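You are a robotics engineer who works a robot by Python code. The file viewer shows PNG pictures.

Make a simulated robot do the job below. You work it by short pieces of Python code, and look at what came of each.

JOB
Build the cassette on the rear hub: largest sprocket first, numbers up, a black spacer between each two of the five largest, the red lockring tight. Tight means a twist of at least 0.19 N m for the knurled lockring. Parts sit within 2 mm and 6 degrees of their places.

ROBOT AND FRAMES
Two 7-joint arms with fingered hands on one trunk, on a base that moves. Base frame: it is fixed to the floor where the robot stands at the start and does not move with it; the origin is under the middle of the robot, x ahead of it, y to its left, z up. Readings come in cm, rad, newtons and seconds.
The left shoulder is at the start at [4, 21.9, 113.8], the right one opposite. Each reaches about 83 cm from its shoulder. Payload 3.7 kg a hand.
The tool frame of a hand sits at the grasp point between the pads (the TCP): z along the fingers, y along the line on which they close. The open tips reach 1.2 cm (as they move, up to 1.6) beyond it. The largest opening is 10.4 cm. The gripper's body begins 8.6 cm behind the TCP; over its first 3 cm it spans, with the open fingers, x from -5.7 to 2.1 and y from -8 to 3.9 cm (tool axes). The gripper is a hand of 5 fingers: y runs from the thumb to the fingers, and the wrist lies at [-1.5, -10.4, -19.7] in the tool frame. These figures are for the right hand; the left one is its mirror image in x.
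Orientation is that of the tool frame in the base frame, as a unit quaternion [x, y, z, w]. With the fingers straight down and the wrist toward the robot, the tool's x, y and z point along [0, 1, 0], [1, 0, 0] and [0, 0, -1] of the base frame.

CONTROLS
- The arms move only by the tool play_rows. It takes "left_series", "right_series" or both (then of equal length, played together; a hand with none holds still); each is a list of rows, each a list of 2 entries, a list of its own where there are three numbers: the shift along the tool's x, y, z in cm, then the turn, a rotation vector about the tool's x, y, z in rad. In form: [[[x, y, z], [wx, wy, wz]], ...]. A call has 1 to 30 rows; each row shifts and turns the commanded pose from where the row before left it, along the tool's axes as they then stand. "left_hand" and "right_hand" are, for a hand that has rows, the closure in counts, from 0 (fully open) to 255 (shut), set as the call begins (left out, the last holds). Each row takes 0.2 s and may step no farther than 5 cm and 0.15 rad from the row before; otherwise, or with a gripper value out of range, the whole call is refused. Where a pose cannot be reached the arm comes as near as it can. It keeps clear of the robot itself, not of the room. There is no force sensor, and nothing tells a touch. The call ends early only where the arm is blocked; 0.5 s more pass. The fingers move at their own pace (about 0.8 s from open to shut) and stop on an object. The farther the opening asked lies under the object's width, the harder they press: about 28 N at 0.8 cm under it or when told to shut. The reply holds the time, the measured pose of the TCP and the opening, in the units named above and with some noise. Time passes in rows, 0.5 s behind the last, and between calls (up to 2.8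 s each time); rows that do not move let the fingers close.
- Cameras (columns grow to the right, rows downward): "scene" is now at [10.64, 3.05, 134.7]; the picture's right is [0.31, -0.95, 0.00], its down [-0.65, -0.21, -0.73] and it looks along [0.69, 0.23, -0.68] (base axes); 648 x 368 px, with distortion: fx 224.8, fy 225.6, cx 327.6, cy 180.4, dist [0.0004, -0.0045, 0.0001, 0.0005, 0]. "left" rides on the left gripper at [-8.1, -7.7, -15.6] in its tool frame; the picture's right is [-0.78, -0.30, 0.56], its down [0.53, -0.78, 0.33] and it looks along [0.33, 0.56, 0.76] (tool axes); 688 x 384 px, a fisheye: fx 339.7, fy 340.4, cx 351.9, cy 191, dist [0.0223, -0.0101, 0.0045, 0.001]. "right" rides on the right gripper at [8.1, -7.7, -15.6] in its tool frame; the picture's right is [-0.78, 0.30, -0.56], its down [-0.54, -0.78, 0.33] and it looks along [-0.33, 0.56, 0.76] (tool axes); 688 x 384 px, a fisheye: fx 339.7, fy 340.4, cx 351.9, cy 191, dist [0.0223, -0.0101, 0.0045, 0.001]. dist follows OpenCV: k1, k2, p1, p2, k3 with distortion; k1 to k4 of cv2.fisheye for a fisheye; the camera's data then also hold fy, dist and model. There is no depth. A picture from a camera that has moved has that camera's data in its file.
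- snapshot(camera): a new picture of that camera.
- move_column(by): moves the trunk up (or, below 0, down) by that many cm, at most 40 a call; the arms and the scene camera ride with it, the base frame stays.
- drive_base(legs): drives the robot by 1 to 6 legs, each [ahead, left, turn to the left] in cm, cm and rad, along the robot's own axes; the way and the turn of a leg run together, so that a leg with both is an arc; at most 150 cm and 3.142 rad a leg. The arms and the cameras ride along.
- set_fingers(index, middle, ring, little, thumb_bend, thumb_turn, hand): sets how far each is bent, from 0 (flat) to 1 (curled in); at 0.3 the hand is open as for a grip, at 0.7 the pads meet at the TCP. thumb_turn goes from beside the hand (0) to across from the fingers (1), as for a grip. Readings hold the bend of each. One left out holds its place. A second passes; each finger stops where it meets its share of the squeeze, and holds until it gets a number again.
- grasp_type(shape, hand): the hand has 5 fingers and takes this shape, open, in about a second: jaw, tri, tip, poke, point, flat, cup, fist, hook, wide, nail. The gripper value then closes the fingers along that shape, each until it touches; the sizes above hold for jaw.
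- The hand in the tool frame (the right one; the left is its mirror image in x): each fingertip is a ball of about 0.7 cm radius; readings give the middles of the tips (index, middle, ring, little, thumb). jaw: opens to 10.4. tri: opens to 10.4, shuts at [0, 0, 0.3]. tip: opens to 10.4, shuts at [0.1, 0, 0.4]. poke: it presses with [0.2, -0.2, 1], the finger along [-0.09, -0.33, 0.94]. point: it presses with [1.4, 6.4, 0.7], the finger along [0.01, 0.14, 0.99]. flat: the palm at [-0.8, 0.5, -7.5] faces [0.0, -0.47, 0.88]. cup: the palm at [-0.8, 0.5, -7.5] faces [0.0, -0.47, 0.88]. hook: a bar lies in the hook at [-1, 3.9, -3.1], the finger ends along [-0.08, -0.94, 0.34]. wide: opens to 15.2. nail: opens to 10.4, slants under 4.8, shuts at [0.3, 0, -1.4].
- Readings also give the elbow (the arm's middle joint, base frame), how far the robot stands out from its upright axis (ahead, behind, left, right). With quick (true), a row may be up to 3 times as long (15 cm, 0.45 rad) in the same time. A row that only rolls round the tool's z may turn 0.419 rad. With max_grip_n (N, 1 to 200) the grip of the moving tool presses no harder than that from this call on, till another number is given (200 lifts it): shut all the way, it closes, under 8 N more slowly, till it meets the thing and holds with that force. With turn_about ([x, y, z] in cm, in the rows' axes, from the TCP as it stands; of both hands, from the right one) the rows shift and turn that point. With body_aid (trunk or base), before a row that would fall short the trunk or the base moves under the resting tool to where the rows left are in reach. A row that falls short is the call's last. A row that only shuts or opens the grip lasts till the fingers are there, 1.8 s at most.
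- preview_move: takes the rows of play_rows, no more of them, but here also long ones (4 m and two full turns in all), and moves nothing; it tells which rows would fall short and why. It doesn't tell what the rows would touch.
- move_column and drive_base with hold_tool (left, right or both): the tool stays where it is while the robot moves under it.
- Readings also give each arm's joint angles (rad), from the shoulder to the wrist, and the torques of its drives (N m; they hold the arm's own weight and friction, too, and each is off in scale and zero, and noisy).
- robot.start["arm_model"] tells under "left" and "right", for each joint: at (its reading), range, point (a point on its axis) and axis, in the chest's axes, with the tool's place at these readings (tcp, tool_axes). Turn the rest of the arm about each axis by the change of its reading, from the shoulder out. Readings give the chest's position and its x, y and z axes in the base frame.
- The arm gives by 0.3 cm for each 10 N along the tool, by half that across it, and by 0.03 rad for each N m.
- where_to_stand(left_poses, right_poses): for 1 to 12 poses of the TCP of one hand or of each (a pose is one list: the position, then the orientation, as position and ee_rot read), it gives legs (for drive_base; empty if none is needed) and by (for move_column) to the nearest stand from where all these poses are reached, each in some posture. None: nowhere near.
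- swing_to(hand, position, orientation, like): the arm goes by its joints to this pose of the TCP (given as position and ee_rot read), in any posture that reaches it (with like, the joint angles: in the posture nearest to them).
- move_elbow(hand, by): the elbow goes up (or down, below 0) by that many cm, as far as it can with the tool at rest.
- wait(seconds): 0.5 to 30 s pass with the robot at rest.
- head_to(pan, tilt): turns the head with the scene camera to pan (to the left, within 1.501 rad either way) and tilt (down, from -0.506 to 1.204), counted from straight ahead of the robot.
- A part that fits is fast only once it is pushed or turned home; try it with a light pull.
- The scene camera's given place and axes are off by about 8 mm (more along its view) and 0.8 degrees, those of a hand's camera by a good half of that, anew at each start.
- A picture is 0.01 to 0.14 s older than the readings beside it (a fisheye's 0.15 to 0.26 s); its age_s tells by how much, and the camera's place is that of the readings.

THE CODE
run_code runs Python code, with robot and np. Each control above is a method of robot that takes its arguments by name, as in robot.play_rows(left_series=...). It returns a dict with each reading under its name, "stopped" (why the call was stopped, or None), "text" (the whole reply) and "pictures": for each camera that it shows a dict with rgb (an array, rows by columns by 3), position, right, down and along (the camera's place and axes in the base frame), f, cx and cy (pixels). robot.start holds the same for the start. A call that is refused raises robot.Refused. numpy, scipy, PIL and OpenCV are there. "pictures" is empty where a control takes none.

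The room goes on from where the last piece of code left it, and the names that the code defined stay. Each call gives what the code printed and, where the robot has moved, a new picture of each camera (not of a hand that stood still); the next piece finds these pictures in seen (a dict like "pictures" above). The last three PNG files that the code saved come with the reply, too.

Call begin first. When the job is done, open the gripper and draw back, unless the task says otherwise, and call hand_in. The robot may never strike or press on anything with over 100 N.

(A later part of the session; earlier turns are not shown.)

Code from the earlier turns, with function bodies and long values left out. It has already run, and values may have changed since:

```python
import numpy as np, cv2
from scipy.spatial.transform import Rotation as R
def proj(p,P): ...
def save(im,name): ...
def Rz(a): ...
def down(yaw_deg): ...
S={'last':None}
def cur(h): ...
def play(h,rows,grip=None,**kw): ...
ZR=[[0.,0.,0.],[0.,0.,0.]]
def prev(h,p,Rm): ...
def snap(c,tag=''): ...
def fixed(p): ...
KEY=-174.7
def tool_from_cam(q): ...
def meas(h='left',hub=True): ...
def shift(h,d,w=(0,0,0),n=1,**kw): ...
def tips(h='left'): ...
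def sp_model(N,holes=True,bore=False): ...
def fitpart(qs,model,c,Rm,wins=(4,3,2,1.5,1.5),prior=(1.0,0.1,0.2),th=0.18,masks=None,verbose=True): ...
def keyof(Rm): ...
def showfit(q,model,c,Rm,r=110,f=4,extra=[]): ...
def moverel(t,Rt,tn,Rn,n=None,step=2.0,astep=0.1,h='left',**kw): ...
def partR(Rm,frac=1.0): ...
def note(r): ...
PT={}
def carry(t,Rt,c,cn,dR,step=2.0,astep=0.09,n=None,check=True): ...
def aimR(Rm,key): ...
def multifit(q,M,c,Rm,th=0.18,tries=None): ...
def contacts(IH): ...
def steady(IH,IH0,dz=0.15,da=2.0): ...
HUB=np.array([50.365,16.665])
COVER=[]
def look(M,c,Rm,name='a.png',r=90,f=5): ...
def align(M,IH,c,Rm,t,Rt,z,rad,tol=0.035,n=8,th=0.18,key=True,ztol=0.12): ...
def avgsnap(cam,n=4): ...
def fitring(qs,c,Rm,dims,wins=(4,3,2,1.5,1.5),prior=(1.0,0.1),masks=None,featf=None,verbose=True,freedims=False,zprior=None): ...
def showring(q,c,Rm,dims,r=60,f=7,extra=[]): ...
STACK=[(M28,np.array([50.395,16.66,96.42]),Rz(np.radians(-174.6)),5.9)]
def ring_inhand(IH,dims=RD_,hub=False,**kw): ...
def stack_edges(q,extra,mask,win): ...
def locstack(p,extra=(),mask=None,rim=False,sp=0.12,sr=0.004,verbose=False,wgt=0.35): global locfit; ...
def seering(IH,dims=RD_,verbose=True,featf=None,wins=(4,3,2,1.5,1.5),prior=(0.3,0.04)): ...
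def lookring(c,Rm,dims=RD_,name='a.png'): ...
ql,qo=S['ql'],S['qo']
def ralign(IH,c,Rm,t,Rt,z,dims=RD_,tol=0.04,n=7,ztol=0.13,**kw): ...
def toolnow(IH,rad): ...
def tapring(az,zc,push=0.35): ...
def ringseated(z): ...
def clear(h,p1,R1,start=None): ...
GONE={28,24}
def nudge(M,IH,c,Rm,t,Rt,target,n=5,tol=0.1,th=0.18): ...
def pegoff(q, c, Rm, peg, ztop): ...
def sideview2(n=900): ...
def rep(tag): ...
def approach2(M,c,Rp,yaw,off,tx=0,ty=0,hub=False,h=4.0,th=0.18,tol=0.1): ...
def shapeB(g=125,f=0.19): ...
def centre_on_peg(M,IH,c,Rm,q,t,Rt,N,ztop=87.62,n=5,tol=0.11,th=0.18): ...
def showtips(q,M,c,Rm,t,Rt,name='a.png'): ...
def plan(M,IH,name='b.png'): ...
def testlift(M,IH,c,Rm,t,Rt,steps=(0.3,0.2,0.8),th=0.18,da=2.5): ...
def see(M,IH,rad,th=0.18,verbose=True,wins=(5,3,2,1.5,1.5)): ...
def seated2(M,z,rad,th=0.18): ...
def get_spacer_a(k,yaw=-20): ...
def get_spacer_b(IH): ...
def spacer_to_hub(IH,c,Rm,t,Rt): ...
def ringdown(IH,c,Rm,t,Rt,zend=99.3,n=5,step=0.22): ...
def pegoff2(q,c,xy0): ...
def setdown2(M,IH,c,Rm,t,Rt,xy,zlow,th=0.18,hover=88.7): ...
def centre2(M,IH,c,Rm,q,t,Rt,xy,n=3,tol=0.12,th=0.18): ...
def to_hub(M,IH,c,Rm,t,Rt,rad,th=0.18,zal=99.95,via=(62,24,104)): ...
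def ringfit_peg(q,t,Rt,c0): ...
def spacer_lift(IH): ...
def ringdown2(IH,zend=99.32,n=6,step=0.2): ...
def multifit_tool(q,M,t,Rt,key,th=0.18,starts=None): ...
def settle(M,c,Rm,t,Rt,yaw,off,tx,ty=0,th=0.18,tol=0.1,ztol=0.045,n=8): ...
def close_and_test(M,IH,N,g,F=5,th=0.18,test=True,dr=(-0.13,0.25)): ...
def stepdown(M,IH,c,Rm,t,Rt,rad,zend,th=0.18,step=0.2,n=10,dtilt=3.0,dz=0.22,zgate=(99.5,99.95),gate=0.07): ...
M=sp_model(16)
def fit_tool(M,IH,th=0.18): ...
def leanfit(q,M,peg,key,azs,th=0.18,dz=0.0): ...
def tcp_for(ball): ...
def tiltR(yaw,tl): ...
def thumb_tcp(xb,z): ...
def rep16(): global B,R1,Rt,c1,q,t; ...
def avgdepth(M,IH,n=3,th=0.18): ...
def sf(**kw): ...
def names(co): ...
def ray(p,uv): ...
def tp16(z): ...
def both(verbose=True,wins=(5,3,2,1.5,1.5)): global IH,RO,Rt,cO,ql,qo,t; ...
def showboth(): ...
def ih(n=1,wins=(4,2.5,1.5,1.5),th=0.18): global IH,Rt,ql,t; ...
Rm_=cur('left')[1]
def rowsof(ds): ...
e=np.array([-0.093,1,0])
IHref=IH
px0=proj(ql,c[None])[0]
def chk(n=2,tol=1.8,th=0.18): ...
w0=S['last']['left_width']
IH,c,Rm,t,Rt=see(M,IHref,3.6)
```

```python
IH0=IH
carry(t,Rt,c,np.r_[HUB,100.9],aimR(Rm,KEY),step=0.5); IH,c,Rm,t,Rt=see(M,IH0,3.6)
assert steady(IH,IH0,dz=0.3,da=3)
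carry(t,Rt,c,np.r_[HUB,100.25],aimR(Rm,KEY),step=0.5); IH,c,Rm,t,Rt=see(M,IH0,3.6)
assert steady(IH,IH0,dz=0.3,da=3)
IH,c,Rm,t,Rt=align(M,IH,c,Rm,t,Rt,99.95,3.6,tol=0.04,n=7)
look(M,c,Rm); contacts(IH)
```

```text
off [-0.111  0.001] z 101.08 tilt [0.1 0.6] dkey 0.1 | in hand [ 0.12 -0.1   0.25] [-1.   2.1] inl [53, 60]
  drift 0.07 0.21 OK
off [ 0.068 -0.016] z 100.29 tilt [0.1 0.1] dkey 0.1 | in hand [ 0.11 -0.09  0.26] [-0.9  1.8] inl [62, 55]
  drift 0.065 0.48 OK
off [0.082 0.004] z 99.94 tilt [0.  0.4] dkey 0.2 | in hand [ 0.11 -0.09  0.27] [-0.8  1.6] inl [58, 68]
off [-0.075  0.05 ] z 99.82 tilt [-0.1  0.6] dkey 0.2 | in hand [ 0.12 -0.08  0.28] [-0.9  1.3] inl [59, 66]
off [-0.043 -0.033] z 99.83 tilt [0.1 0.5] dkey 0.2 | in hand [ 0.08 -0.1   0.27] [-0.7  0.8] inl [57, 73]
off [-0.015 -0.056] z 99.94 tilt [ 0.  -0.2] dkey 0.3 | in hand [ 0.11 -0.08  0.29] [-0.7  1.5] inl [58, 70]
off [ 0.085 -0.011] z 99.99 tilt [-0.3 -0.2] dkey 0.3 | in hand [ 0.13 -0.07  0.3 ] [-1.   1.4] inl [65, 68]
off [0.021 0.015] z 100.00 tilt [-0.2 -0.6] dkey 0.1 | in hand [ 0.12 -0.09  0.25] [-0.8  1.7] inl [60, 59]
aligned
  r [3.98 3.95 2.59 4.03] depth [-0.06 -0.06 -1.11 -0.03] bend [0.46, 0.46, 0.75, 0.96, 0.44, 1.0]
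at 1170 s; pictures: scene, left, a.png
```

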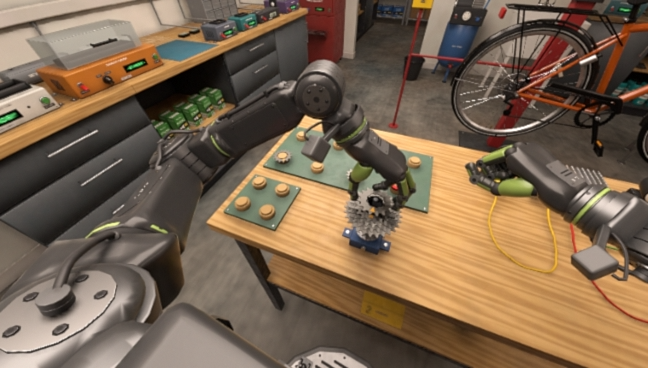

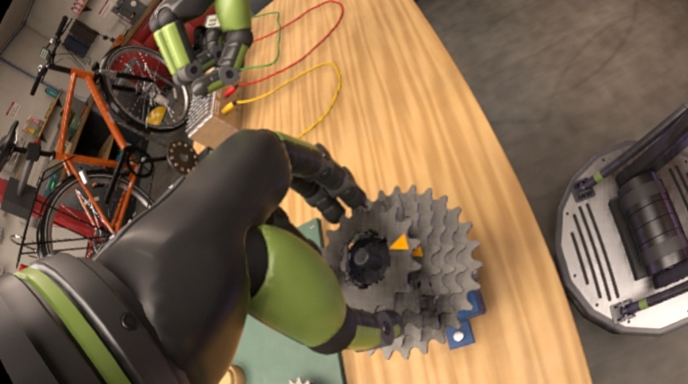

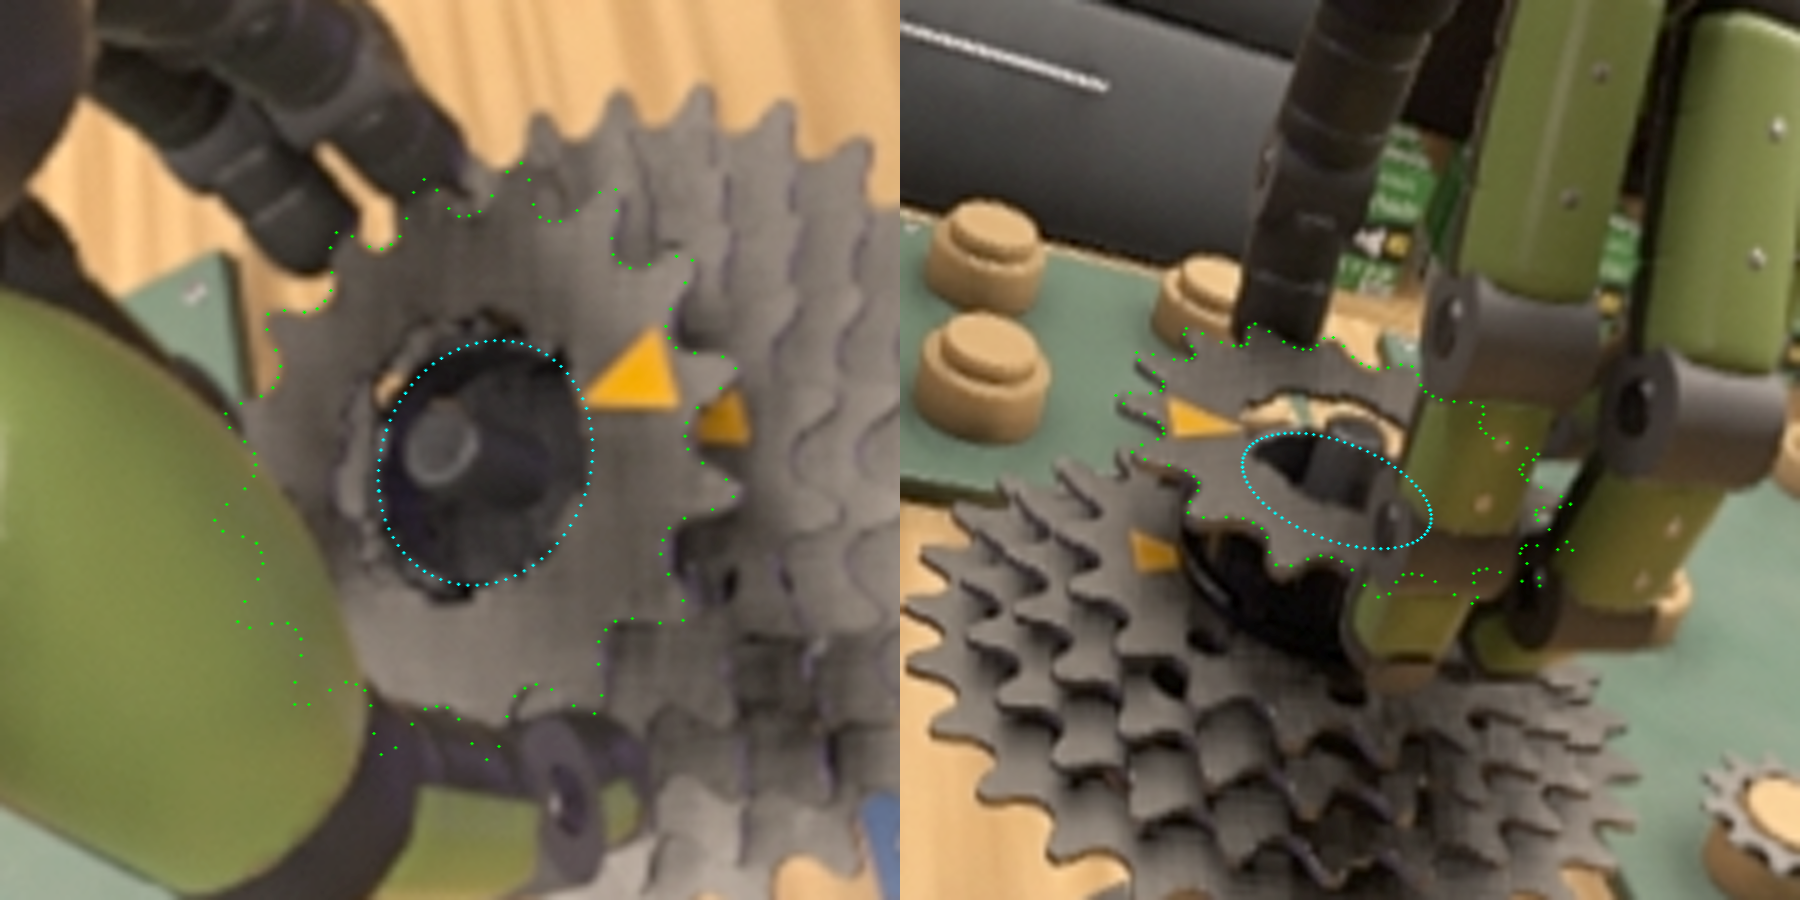

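```python
def stepdown(M,IH,c,Rm,t,Rt,rad,zend,th=0.18,step=0.2,n=10,dtilt=3.0,dz=0.22,zgate=(99.5,99.95),gate=0.07,mininl=42):
    IH0=IH
    for i in range(n):
        if c[2]<zend: return True,IH,c,Rm,t,Rt
        e=HUB-c[:2]; d=np.linalg.norm(e); s=step
        if zgate[0]<c[2]<zgate[1] and d>gate: s=0.03
        carry(t,Rt,c,np.r_[c[:2]+e*(d>0.025)*0.85,c[2]-s],np.eye(3),n=1); IH,c,Rm,t,Rt=see(M,IH,rad,th)
        a=np.degrees(np.linalg.norm(IH[1][:,2]-IH0[1][:,2]))
        if a>dtilt or IH[0][2]-IH0[0][2]<-dz or S['inl'][1]<mininl: print('contact',round(a,1),(IH[0]-IH0[0]).round(2)); break
    return c[2]<zend,IH,c,Rm,t,Rt
ok,IH,c,Rm,t,Rt=stepdown(M,IH,c,Rm,t,Rt,3.6,99.15,n=14,step=0.18,dtilt=2.5,dz=0.17,gate=0.06)
print(ok); look(M,c,Rm); contacts(IH)
```

```text
off [-0.105  0.003] z 99.87 tilt [-0.1 -0.3] dkey 0.1 | in hand [ 0.1  -0.09  0.25] [-0.8  1.6] inl [59, 72]
off [-0.059  0.08 ] z 99.79 tilt [ 0.1 -0. ] dkey 0.3 | in hand [ 0.07 -0.12  0.22] [-0.7  1.3] inl [51, 68]
off [0.11  0.046] z 99.67 tilt [ 0.  -0.2] dkey 0.2 | in hand [ 0.12 -0.08  0.28] [-0.7  1.5] inl [61, 64]
off [0.072 0.027] z 99.69 tilt [-0.2 -0.1] dkey 0.3 | in hand [ 0.11 -0.09  0.27] [-0.9  1.4] inl [59, 65]
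off [ 0.004 -0.091] z 99.68 tilt [-0.1 -0.2] dkey 0.1 | in hand [ 0.11 -0.09  0.27] [-0.9  1.5] inl [61, 65]
off [-0.024 -0.083] z 99.67 tilt [-0.3 -0.3] dkey 0.0 | in hand [ 0.11 -0.09  0.26] [-1.1  1.6] inl [59, 67]
off [-0.113  0.029] z 99.68 tilt [-0.2 -0.1] dkey 0.2 | in hand [ 0.1  -0.1   0.25] [-1.   1.4] inl [60, 68]
off [-0.098  0.037] z 99.67 tilt [-0.3 -0.1] dkey 0.2 | in hand [ 0.09 -0.11  0.24] [-1.1  1.3] inl [59, 73]
off [-0.04   0.057] z 99.61 tilt [-0.8 -0.2] dkey 0.1 | in hand [ 0.08 -0.1   0.22] [-1.7  1.3] inl [58, 73]
off [0.072 0.002] z 99.57 tilt [1.7 0.1] dkey 0.1 | in hand [ 0.08 -0.11  0.23] [0.8 1.5] inl [63, 70]
off [0.049 0.001] z 99.55 tilt [ 2.1 -0.1] dkey 0.2 | in hand [ 0.09 -0.12  0.2 ] [1.4 1.7] inl [63, 63]
off [ 0.024 -0.014] z 99.42 tilt [0. 0.] dkey 0.0 | in hand [ 0.11 -0.1   0.25] [-0.6  1.4] inl [61, 64]
off [-0.01  -0.003] z 99.24 tilt [-1.9 -0.5] dkey -0.2 | in hand [ 0.17 -0.1   0.25] [-2.7  1.4] inl [64, 73]
off [-0.015 -0.003] z 99.12 tilt [-1.4 -0.3] dkey -0.2 | in hand [ 0.18 -0.1   0.24] [-2.1  1.3] inl [65, 69]
True
  r [4.   4.01 2.54 3.97] depth [-0.04  0.05 -1.05  0.02] bend [0.46, 0.46, 0.75, 0.96, 0.44, 1.0]
at 1176 s; pictures: scene, left, a.png
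```

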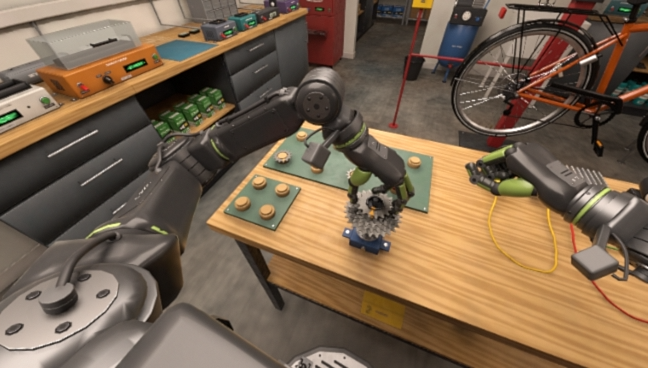

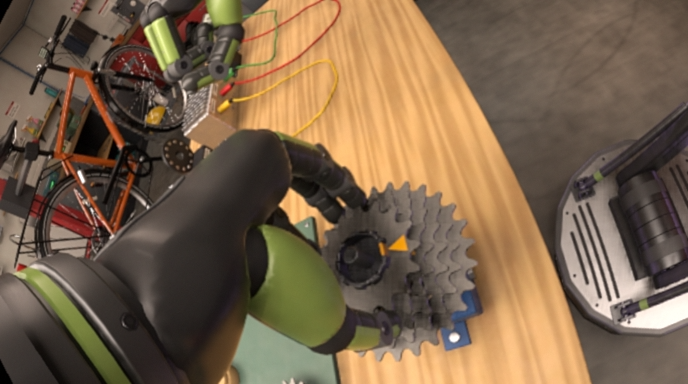

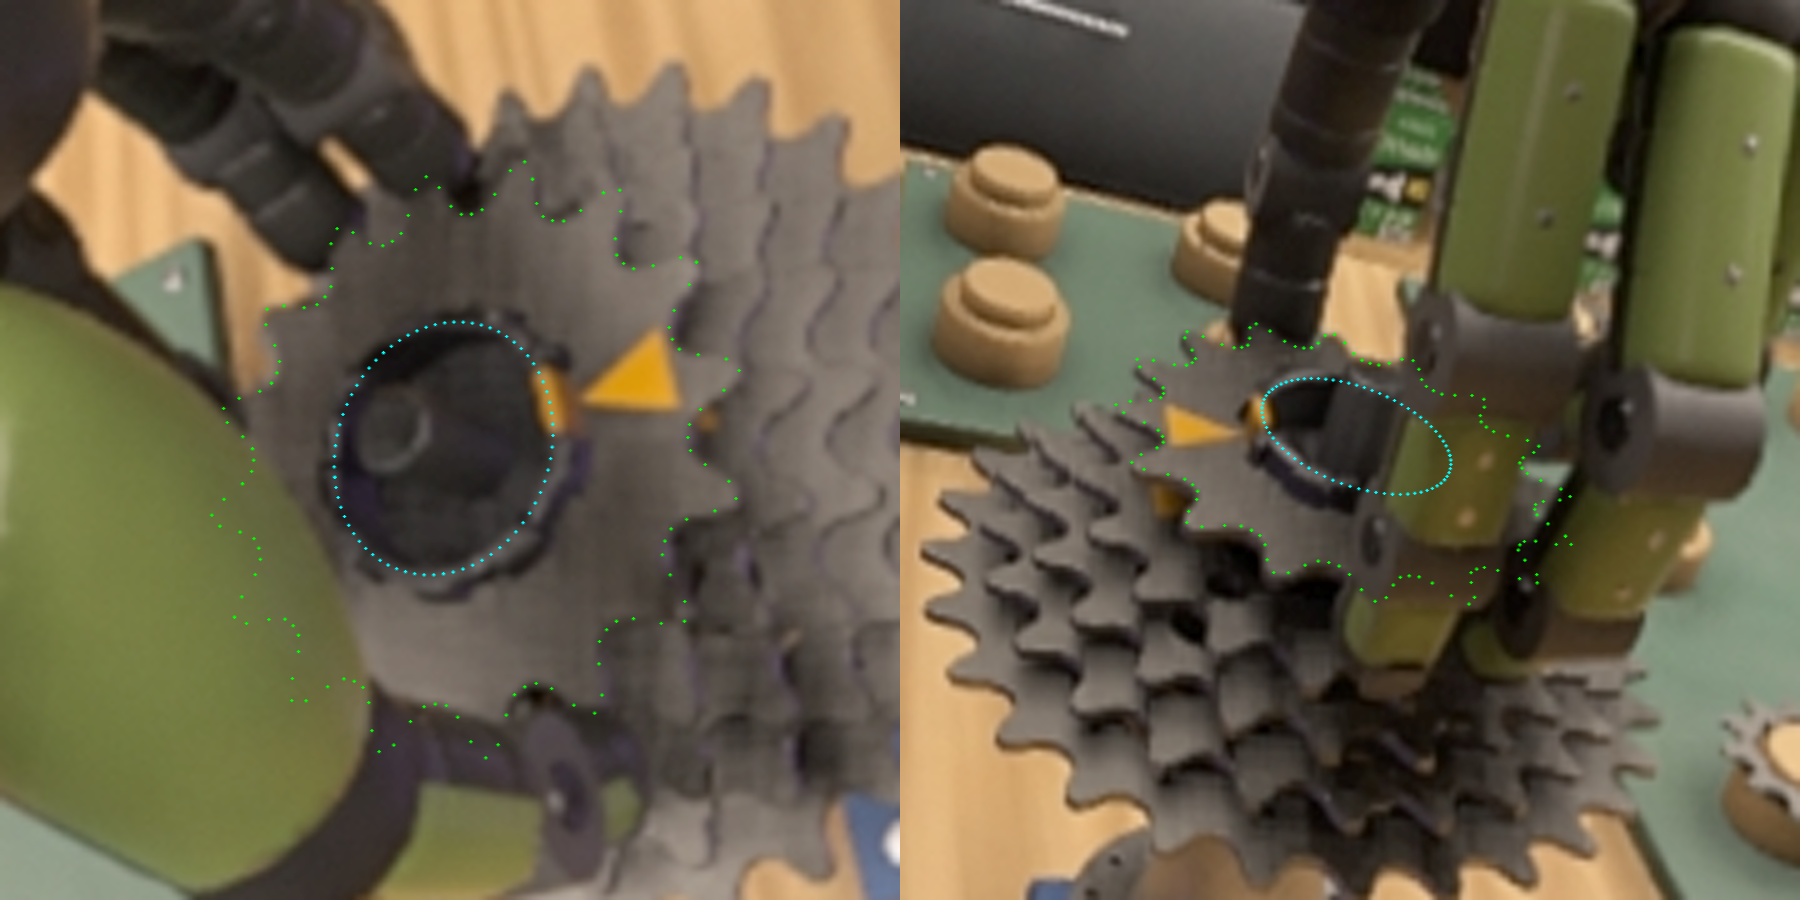

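```python
ok,IH,c,Rm,t,Rt=stepdown(M,IH,c,Rm,t,Rt,3.6,98.98,n=3,step=0.15,dtilt=2.5,dz=0.17)
sf(index=0.39,middle=0.39,thumb_bend=0.38)
shift('left',[0,0,4.0],n=4)
c,Rm=seated2(M,98.48,3.55); look(M,c,Rm)
```

```text
off [-0.046 -0.072] z 98.96 tilt [-6.2  1.5] dkey -1.0 | in hand [ 0.07 -0.01  0.18] [-6.5 -1.6] inl [26, 31]
contact 5.2 [-0.11  0.09 -0.06]
{'index': 0.39, 'middle': 0.39, 'thumb_bend': 0.38} [[-0.56, 4.71, 0.41], [1.14, 4.71, 0.46], [2.57, -0.74, -1.31], [-0.04, -5.03, 0.26]] [0.39, 0.39, 0.77, 0.96, 0.37, 0.98]
fit c [50.386 16.642 98.532] tilt [-0.26 -1.26] key -174.23 inl [(62, 96), (80, 104)] sd [0.007 0.007 0.007] [0.17 0.2  0.13]
at 1179 s; pictures: scene, left, a.png
```

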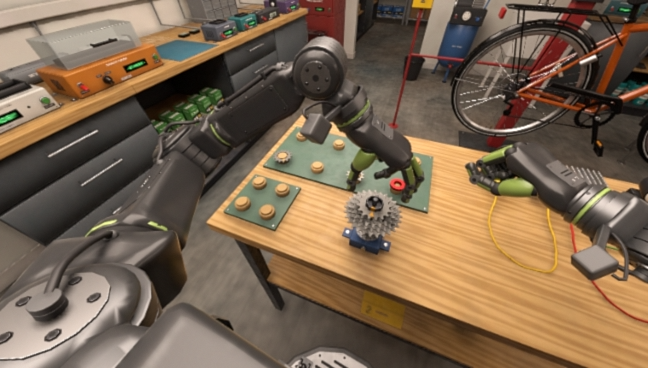

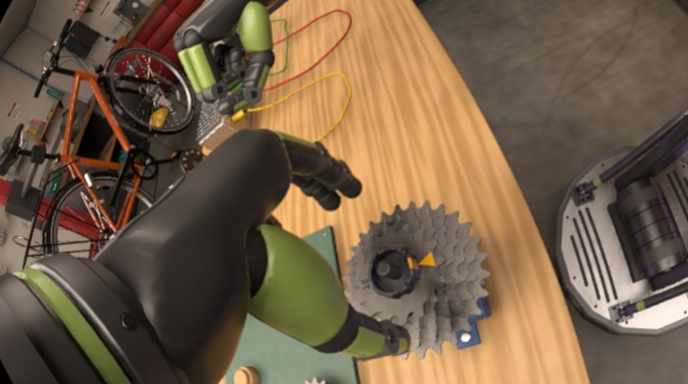

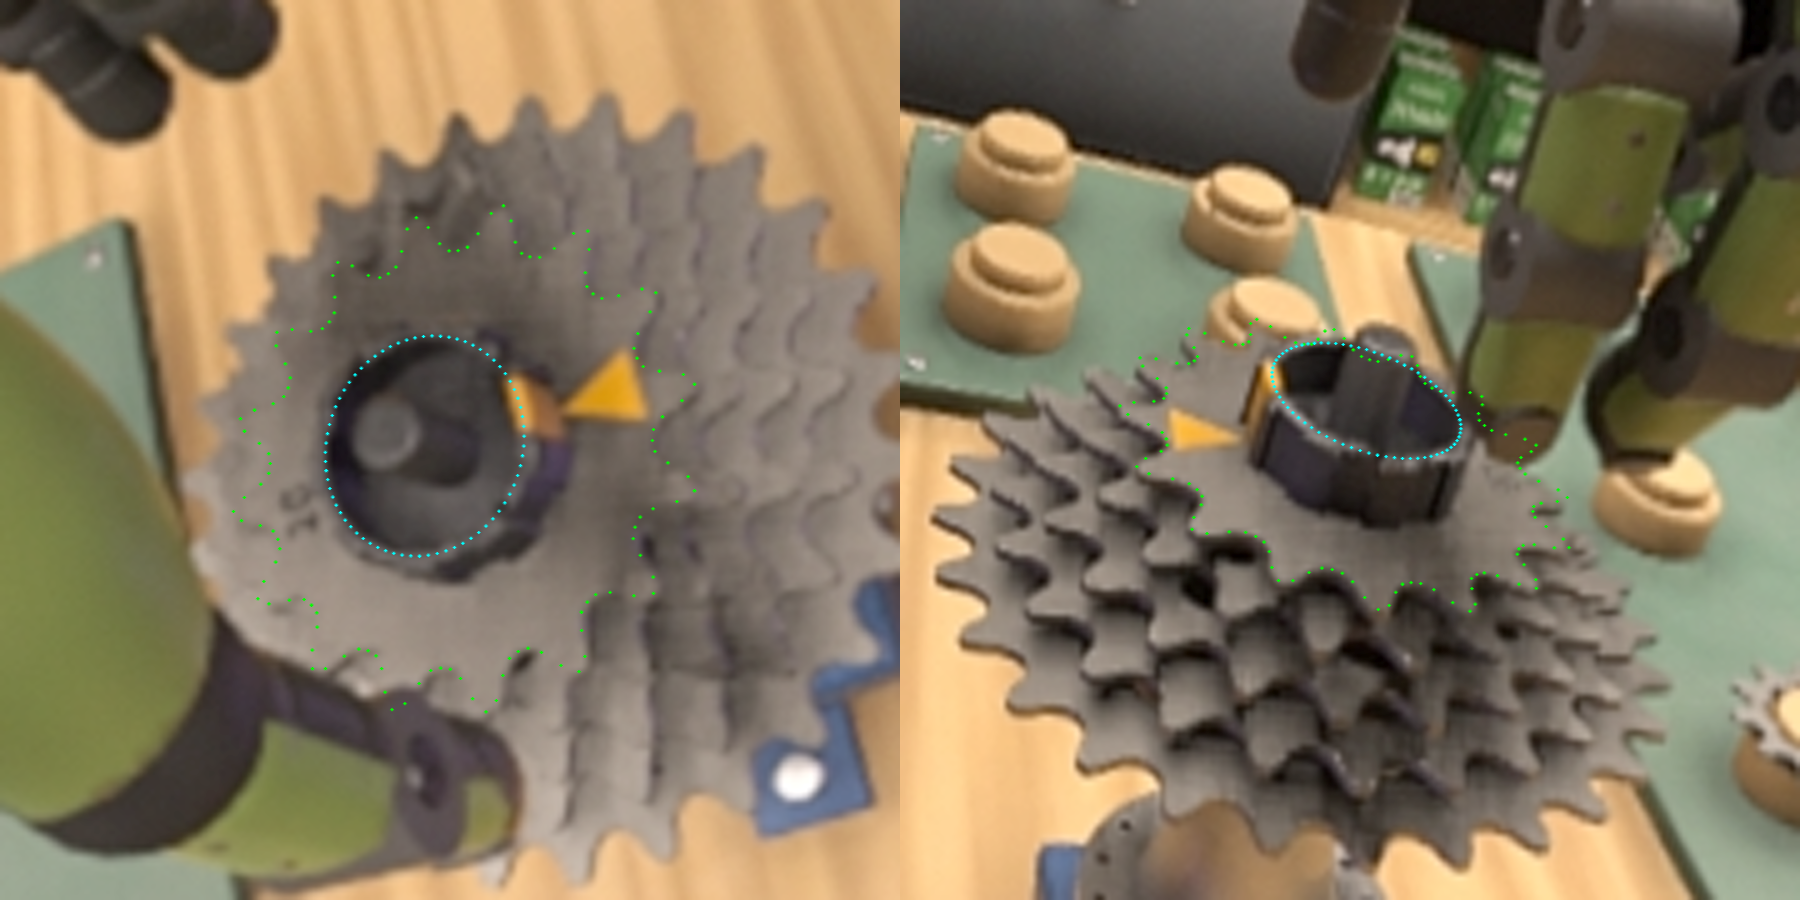

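```python
shift('left',[0,0,2.0],n=2)
play('left',[ZR],None,max_grip_n=30)
note(robot.grasp_type(shape='tri',hand='left'))
(t,Rt)=cur('left')
moverel(t,Rt,np.r_[HUB+[1,0],105],down(-10),step=1.5,astep=0.12)
print(tips().round(2).tolist(),S['last']['left_bend'])
for i in range(2):
    c,Rm=seated2(M,98.5,3.55)
look(M,c,Rm)
```

```text
[[-0.93, 5.77, 0.32], [0.88, 5.79, 0.37], [2.52, -0.66, -5.54], [3.57, -0.86, -6.24], [-0.03, -5.96, 0.09]] [0.3, 0.3, 0.95, 0.96, 0.34, 0.97]
fit c [50.385 16.665 98.514] tilt [-0.48 -1.11] key -174.14 inl [(78, 105), (75, 116)] sd [0.005 0.007 0.008] [0.16 0.17 0.1 ]
fit c [50.382 16.67  98.498] tilt [-0.35 -0.91] key -174.17 inl [(80, 112), (79, 112)] sd [0.005 0.006 0.008] [0.17 0.18 0.1 ]
at 1190 s; pictures: scene, left, a.png
```

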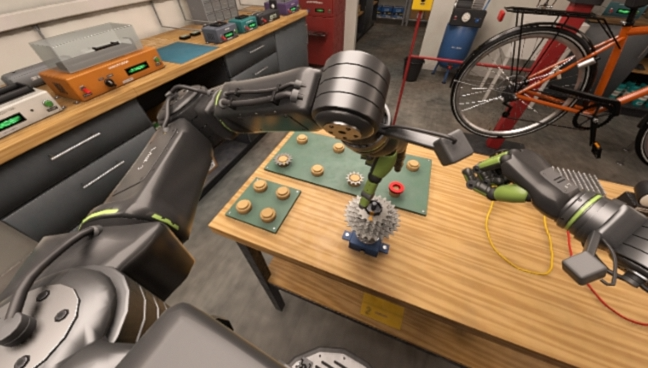

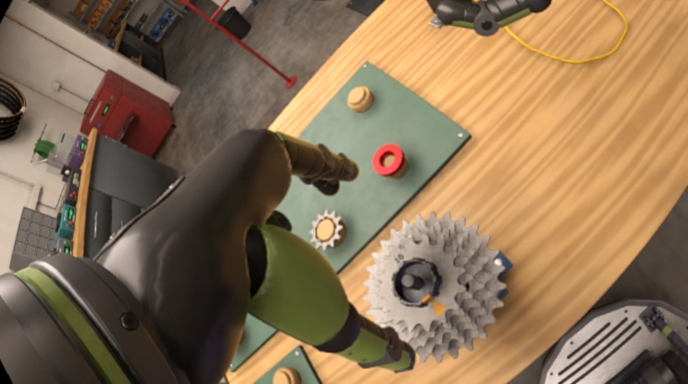

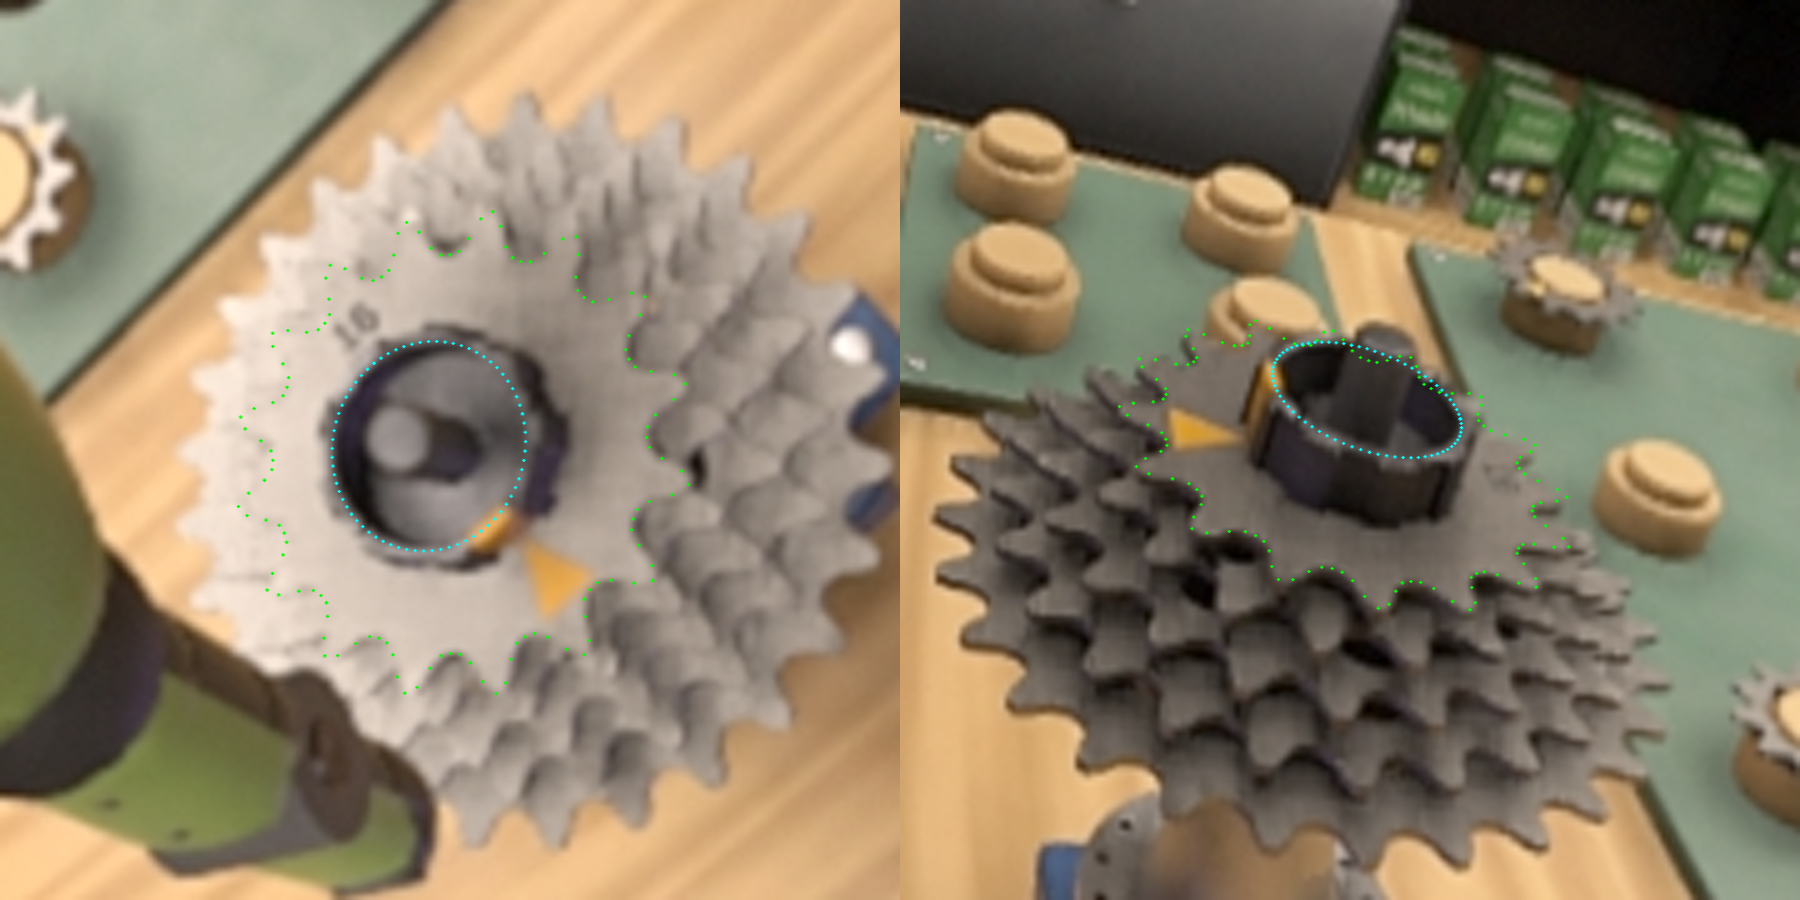

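```python
print(STACK[-1][1:],COVER[-1],GONE)
STACK.append((M,np.r_[HUB,98.50],Rz(np.radians(-174.2)),3.15)); COVER.append((np.r_[HUB,98.50],3.15))
M16=M; M=sp_model(14)
c14=np.array([64.91,50.11,87.96]); R14=Rz(np.radians(-135))
for yaw in (0,15,30): print(yaw,prev('left',c14+[0,0,0.4],down(yaw))[:30])
(t,Rt)=cur('left')
play('left',[ZR]*2,75,max_grip_n=30)
moverel(t,Rt,c14+[0,0,12],down(15),step=3,astep=0.12)
(t,Rt),_,q=meas('left',False)
moverel(t,Rt,c14+[0,0,5],down(15),step=2)
(t,Rt),_,q=meas('left',False)
c,Rm=multifit(q,M,c14,R14)
save(showfit(q,M,c,Rm,r=70,f=6,extra=[np.array([c+Rm@[r_,0,0] for r_ in np.linspace(1.7,2.5,8)])]),'a.png'); print(PT.get(14))
```

```text
(array([50.395, 16.665, 97.96 ]), array([[-0.996,  0.087,  0.   ],
       [-0.087, -0.996, -0.   ],
       [-0.   ,  0.   ,  1.   ]]), 4.0) (array([50.365, 16.665, 97.96 ]), 4.0) {16, 18, 21, 24, 28}
0 every row is in reach
left fin
15 every row is in reach
left fin
30 every row is in reach
left fin
fit c [64.939 50.124 87.879] tilt [0.01 0.26] key -134.61 inl [(88, 101)] sd [0.017 0.025 0.058] [0.48 0.47 0.16]
[64.919 50.119 88.   ]
at 1198 s; pictures: scene, left, a.png
```

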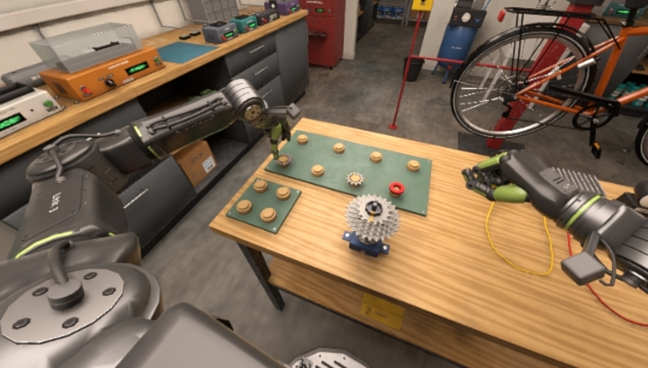

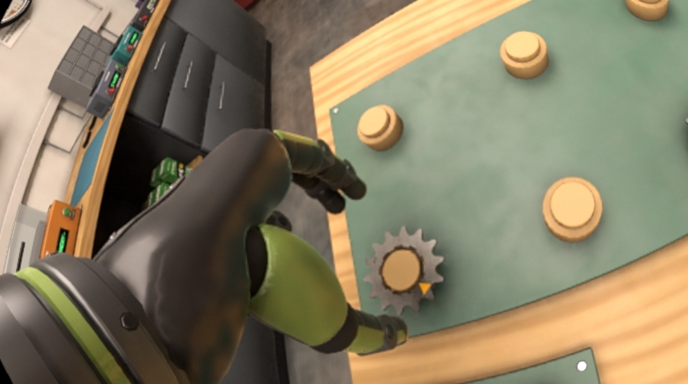

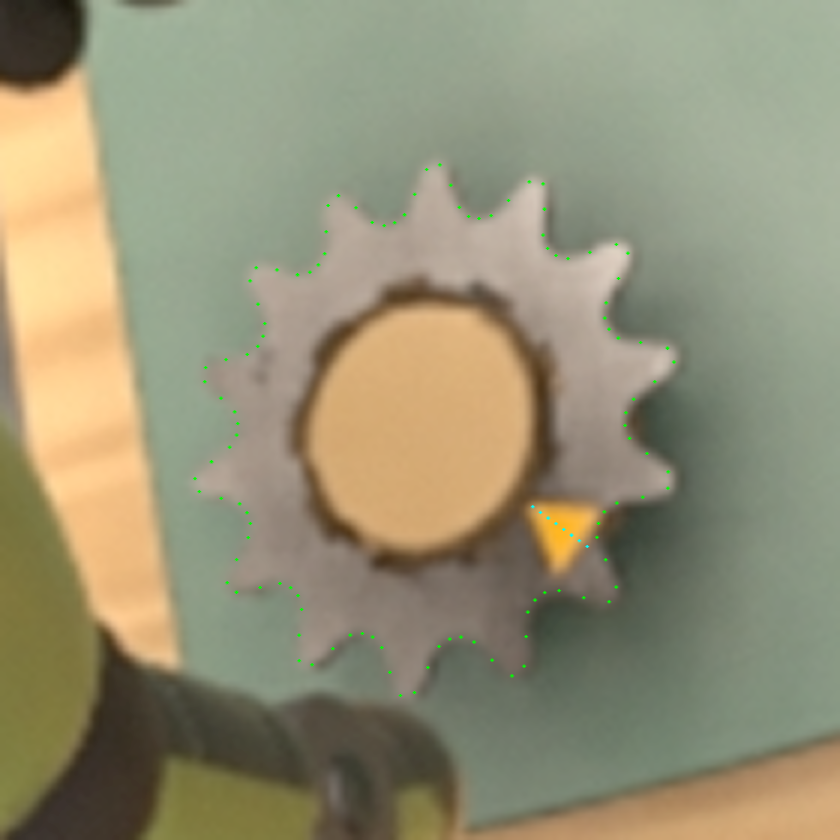

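```python
ZTOP=87.96
c=np.r_[c[:2],ZTOP]; Rm=Rz(np.radians(keyof(Rm)))
off=[0.03,-0.05,0.29]
IH,c,Rm,q,t,Rt=approach2(M,c,Rm,15,off,tx=0.7)
IH,c,Rm,q,t,Rt=settle(M,c,Rm,t,Rt,15,off,0.7)
play('left',[ZR]*4,98,max_grip_n=5)
def avgdepth2(M,IH,n=3,th=0.18):
    L=[];L2=[];T=[];Rs=[];Z=[]
    for i in range(n):
        (t,Rt),_,q=meas('left',False); c,Rm=fitpart([q],M,t+Rt@IH[0],Rt@IH[1],wins=(4,2.5,1.5,1.5),th=th,verbose=False)
        v=c-q['position']; c2=q['position']+v*(ZTOP-q['position'][2])/v[2]; Z.append(c[2])
        L.append(Rt.T@(c-t)); L2.append(Rt.T@(c2-t)); Rs.append(Rt.T@Rz(np.radians(keyof(Rm)))); note(robot.wait(seconds=0.5)); T.append(tips())
    Rh=R.from_matrix(np.array(Rs)).mean().as_matrix(); out=[]
    for p in (np.mean(L,0),np.mean(L2,0)):
        P=(np.mean(T,0)-p)@Rh; out.append((-P[:,2]-0.09)[[0,1,4]])
    IH=(0.35*np.mean(L,0)+0.65*np.mean(L2,0),Rh); dep=0.35*out[0]+0.65*out[1]
    print('IH',IH[0].round(2),np.degrees(Rh[:2,2]).round(1),'fit z',np.round(Z,2),'r',np.linalg.norm(P[:,:2],axis=1)[[0,1,4]].round(2),'depth fit',out[0].round(2),'known z',out[1].round(2))
    return dep,IH,t+Rt@IH[0],Rt@IH[1],q,t,Rt
for i in range(4):
    dep,IH,c,Rm,q,t,Rt=avgdepth2(M,IH)
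    e=0.5*(dep[:2].mean()+0.0)+0.5*(dep[2]-0.0)
    if abs(e)<0.03 or i==3: break
    shift('left',[0,0,e],n=1)
showtips(q,M,c,Rm,t,Rt); print(tips()[[0,1,4]].round(2).tolist())
```

```text
approach 2 part [64.957 50.114 87.903] -134.6 in hand [ 0.016 -0.067  0.352] [0.8 0.7]
fit c [64.913 50.062 88.003] tilt [0.14 0.56] key -134.59 inl [(71, 84)] sd [0.02  0.029 0.048] [0.31 0.38 0.13]
settle 8 TCP [64.963 50.06  88.173] in hand [ 0.014 -0.049  0.17 ] [0.4 0.9]
  r [4.38 4.49 2.56 4.48] depth [ 0.12  0.01 -5.81  0.12] bend [0.42, 0.42, 0.95, 0.96, 0.4, 0.99]
IH [ 0.1  -0.06  0.25] [-0.1  0.7] fit z [88. 88. 88.] r [4.11 4.   3.9 ] depth fit [0.07 0.02 0.09] known z [ 0.03 -0.02  0.05]
IH [ 0.13 -0.07  0.28] [-0.1  0.6] fit z [87.98 87.99 87.92] r [4.13 4.01 3.88] depth fit [ 0.02 -0.03  0.04] known z [ 0.02 -0.03  0.04]
[[-0.9, 3.93, 0.43], [0.84, 3.88, 0.38], [-0.01, -3.95, 0.36]]
at 1213 s; pictures: scene, left, a.png
```

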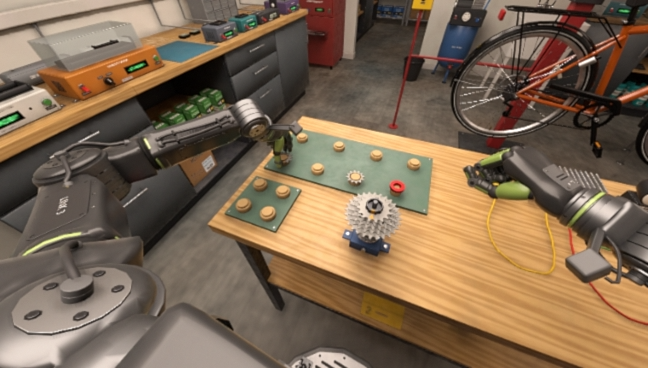

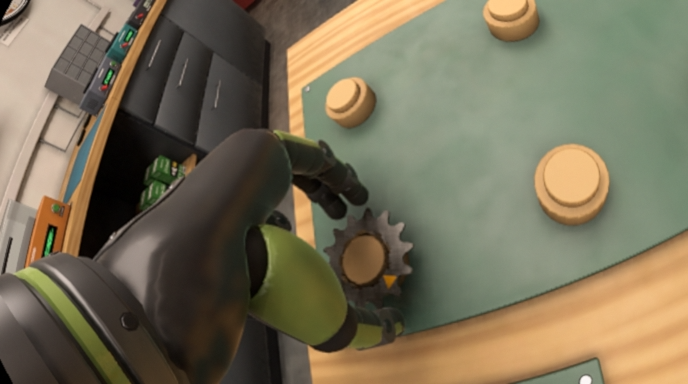

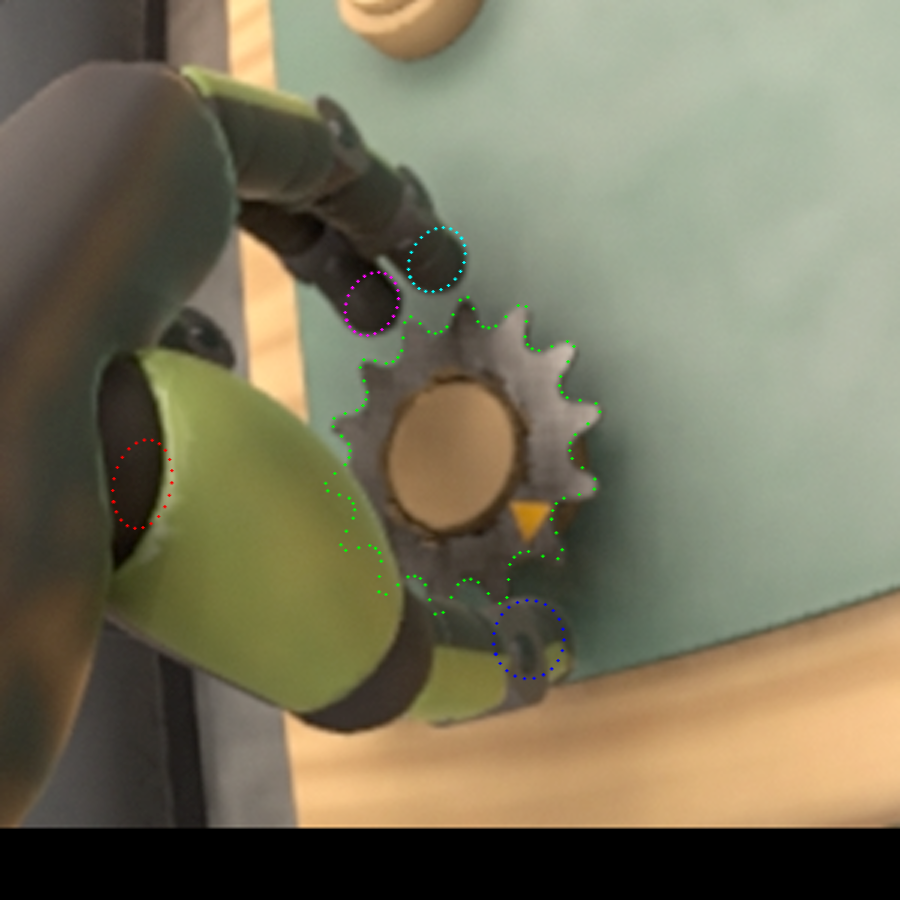

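```python
play('left',[ZR]*9,138,max_grip_n=5)
c,Rm=ih(3); note(robot.wait(seconds=1.5)); c,Rm=ih(3); print(tips()[[0,1,4]].round(2).tolist())
(t,Rt),_,q=meas('left',False); c=t+Rt@IH[0]; Rm=Rt@IH[1]; print(pegoff2(q,c,PT[14][:2])); showtips(q,M,c,Rm,t,Rt)
```

```text
IH [ 0.17 -0.06  0.27] [0.6 1.5] px [362.61 258.28] z 88.00 depth [ 0.03 -0.05 -6.79  0.08] r [3.52 3.5  3.51] w 5.37
IH [ 0.18 -0.06  0.28] [0.7 1.5] px [362.59 258.3 ] z 88.00 depth [ 0.03 -0.05 -6.78  0.03] r [3.52 3.5  3.62] w 5.41
[[-0.88, 3.29, 0.47], [0.94, 3.35, 0.41], [-0.04, -3.68, 0.3]]
(array([ 0.024, -0.001]), array([64.937, 50.115, 88.   ]), 72)
at 1217 s; pictures: scene, left, a.png
```

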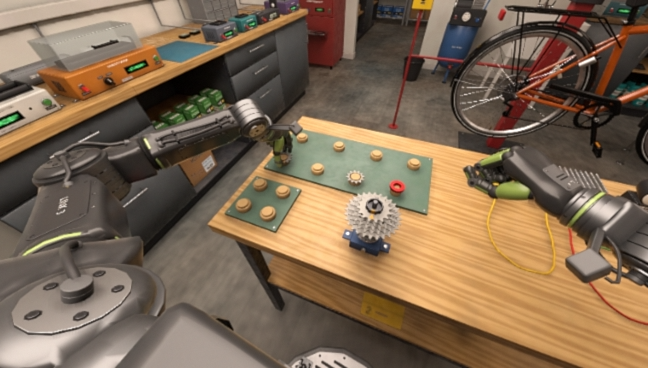

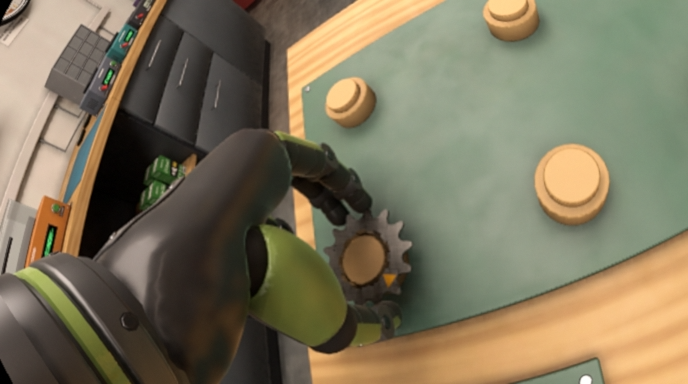

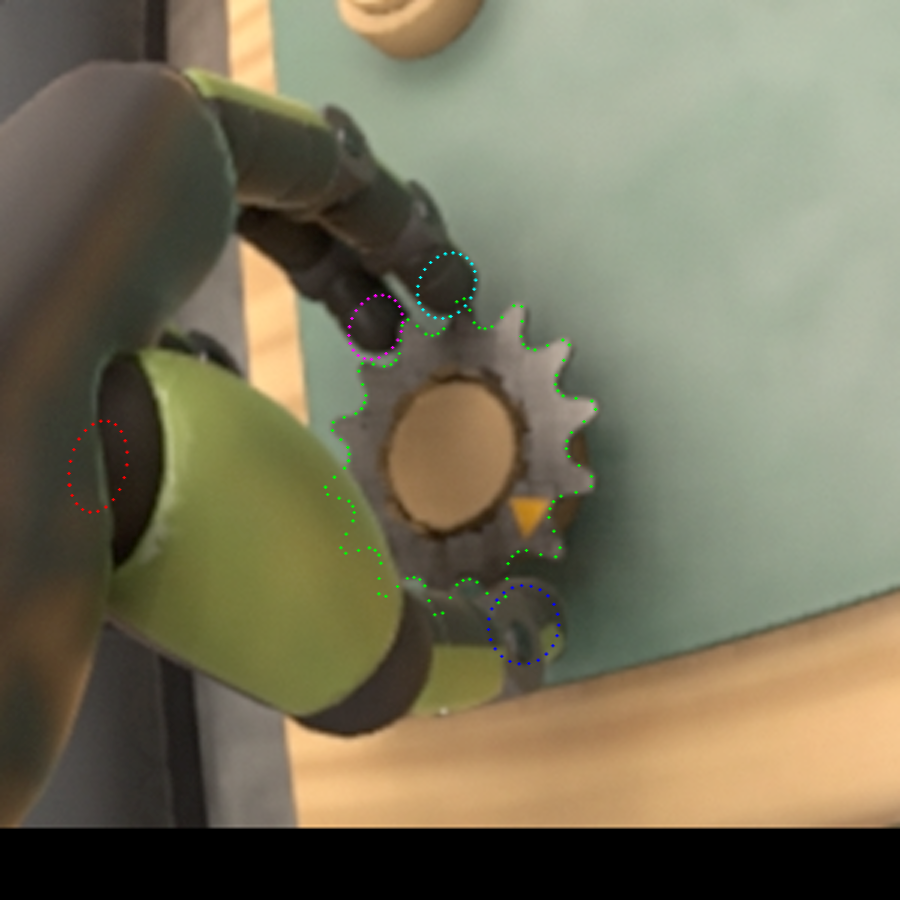

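```python
IHref=IH; c,Rm=ih(2); px0=proj(ql,c[None])[0]; w0=S['last']['left_width']
for dz in (0.25,0.25,0.45):
    shift('left',[0,0,dz],n=2); note(robot.wait(seconds=0.8)); c,Rm=chk()
def shake(a=0.3,up=0.6):
    global Rm_
    Rm_=cur('left')[1]
    play('left',rowsof([[0,0,up],[0,0,-up]]*3+[[a,0,0],[-a,0,0],[-a,0,0],[a,0,0],[0,a,0],[0,-a,0],[0,-a,0],[0,a,0]]*2))
for k in range(2):
    shake(); c,Rm=chk()
note(robot.wait(seconds=5)); c,Rm=chk(3)
```

```text
IH [ 0.18 -0.06  0.27] [0.6 1.5] px [362.57 258.27] z 88.00 depth [ 0.03 -0.05 -6.77  0.03] r [3.52 3.5  3.62] w 5.41
IH [0.26 0.01 0.45] [-0.3  0.5] px [362.71 258.41] z 87.92 depth [-0.1  -0.15 -6.92 -0.21] r [3.48 3.41 3.7 ] w 5.49
IH [0.25 0.   0.44] [-0.4  0.7] px [362.66 258.39] z 88.22 depth [-0.1  -0.15 -6.91 -0.18] r [3.48 3.41 3.7 ] w 5.49
IH [0.26 0.   0.45] [-0.3  0.3] px [362.75 258.46] z 88.58 depth [-0.1  -0.15 -6.93 -0.22] r [3.48 3.41 3.7 ] w 5.49
IH [ 0.25 -0.01  0.35] [-0.6  1.7] px [361.94 258.4 ] z 88.82 depth [-0.08 -0.12 -6.8  -0.03] r [3.49 3.43 3.68] w 5.42
IH [ 0.23 -0.03  0.36] [-0.4  1.1] px [362.53 258.43] z 88.83 depth [-0.05 -0.1  -6.83 -0.08] r [3.5  3.45 3.66] w 5.45
IH [ 0.23 -0.02  0.38] [-0.2  0.7] px [362.54 258.49] z 88.80 depth [-0.04 -0.1  -6.85 -0.12] r [3.5  3.45 3.67] w 5.45
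at 1236 s; pictures: scene, left
```

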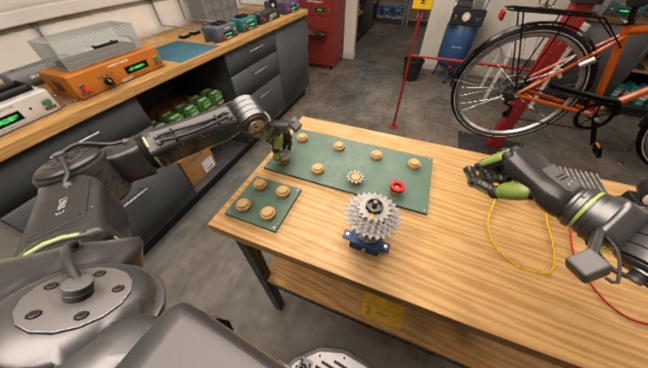

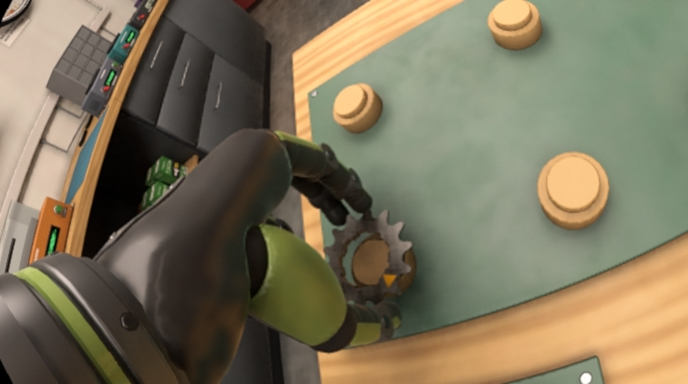

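```python
GONE.add(14)
IHref=(np.array([0.2,-0.045,0.32]),R.from_matrix(np.array([IH[1],IHref[1]])).mean().as_matrix())
def leg(p,dR=None,step=1.0):
    global c,Rm
    c=t+Rt@IHref[0]; Rm=Rt@IHref[1]
    carry(t,Rt,c,np.array(p,float),partR(Rm) if dR is None else dR(Rm),step=step,astep=0.05); c,Rm=chk()
leg([65.2,49.5,91],step=0.6)
leg([65,40,91],lambda Rm_:aimR(Rm_,-155))
leg([64,31,93],lambda Rm_:aimR(Rm_,KEY))
leg([60,26,102.6],lambda Rm_:aimR(Rm_,KEY))
c=t+Rt@IHref[0]; Rm=Rt@IHref[1]
carry(t,Rt,c,np.r_[HUB,102.5],aimR(Rm,KEY),step=1.0,astep=0.04)
IH,c,Rm,t,Rt=see(M,IHref,3.2); look(M,c,Rm); contacts(IH)
```

```text
IH [ 0.21 -0.06  0.34] [0.1 0.4] px [362.76 258.63] z 90.88 depth [ 0.02 -0.04 -6.83 -0.11] r [3.52 3.48 3.63] w 5.45
IH [ 0.21 -0.05  0.32] [0.5 0.6] px [362.45 258.6 ] z 91.05 depth [ 0.03 -0.04 -6.82 -0.07] r [3.52 3.48 3.63] w 5.45
IH [ 0.25 -0.03  0.38] [ 1.  -0.4] px [362.35 258.8 ] z 92.73 depth [ 0.04 -0.05 -6.91 -0.19] r [3.51 3.45 3.66] w 5.45
IH [ 0.05 -0.19  0.05] [0.1 1.2] px [362.95 258.58] z 102.81 depth [ 0.26  0.19 -6.54  0.23] r [3.61 3.66 3.48] w 5.45
off [-0.024  0.053] z 102.60 tilt [-0.4 -0.4] dkey -0.1 | in hand [ 0.18 -0.05  0.28] [-0.4  0.9] inl [42, 63]
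  r [3.51 3.49 2.46 3.63] depth [ 0.04 -0.01 -6.75 -0.01] bend [0.5, 0.49, 1.0, 1.0, 0.49, 1.0]
at 1249 s; pictures: scene, left, a.png
```

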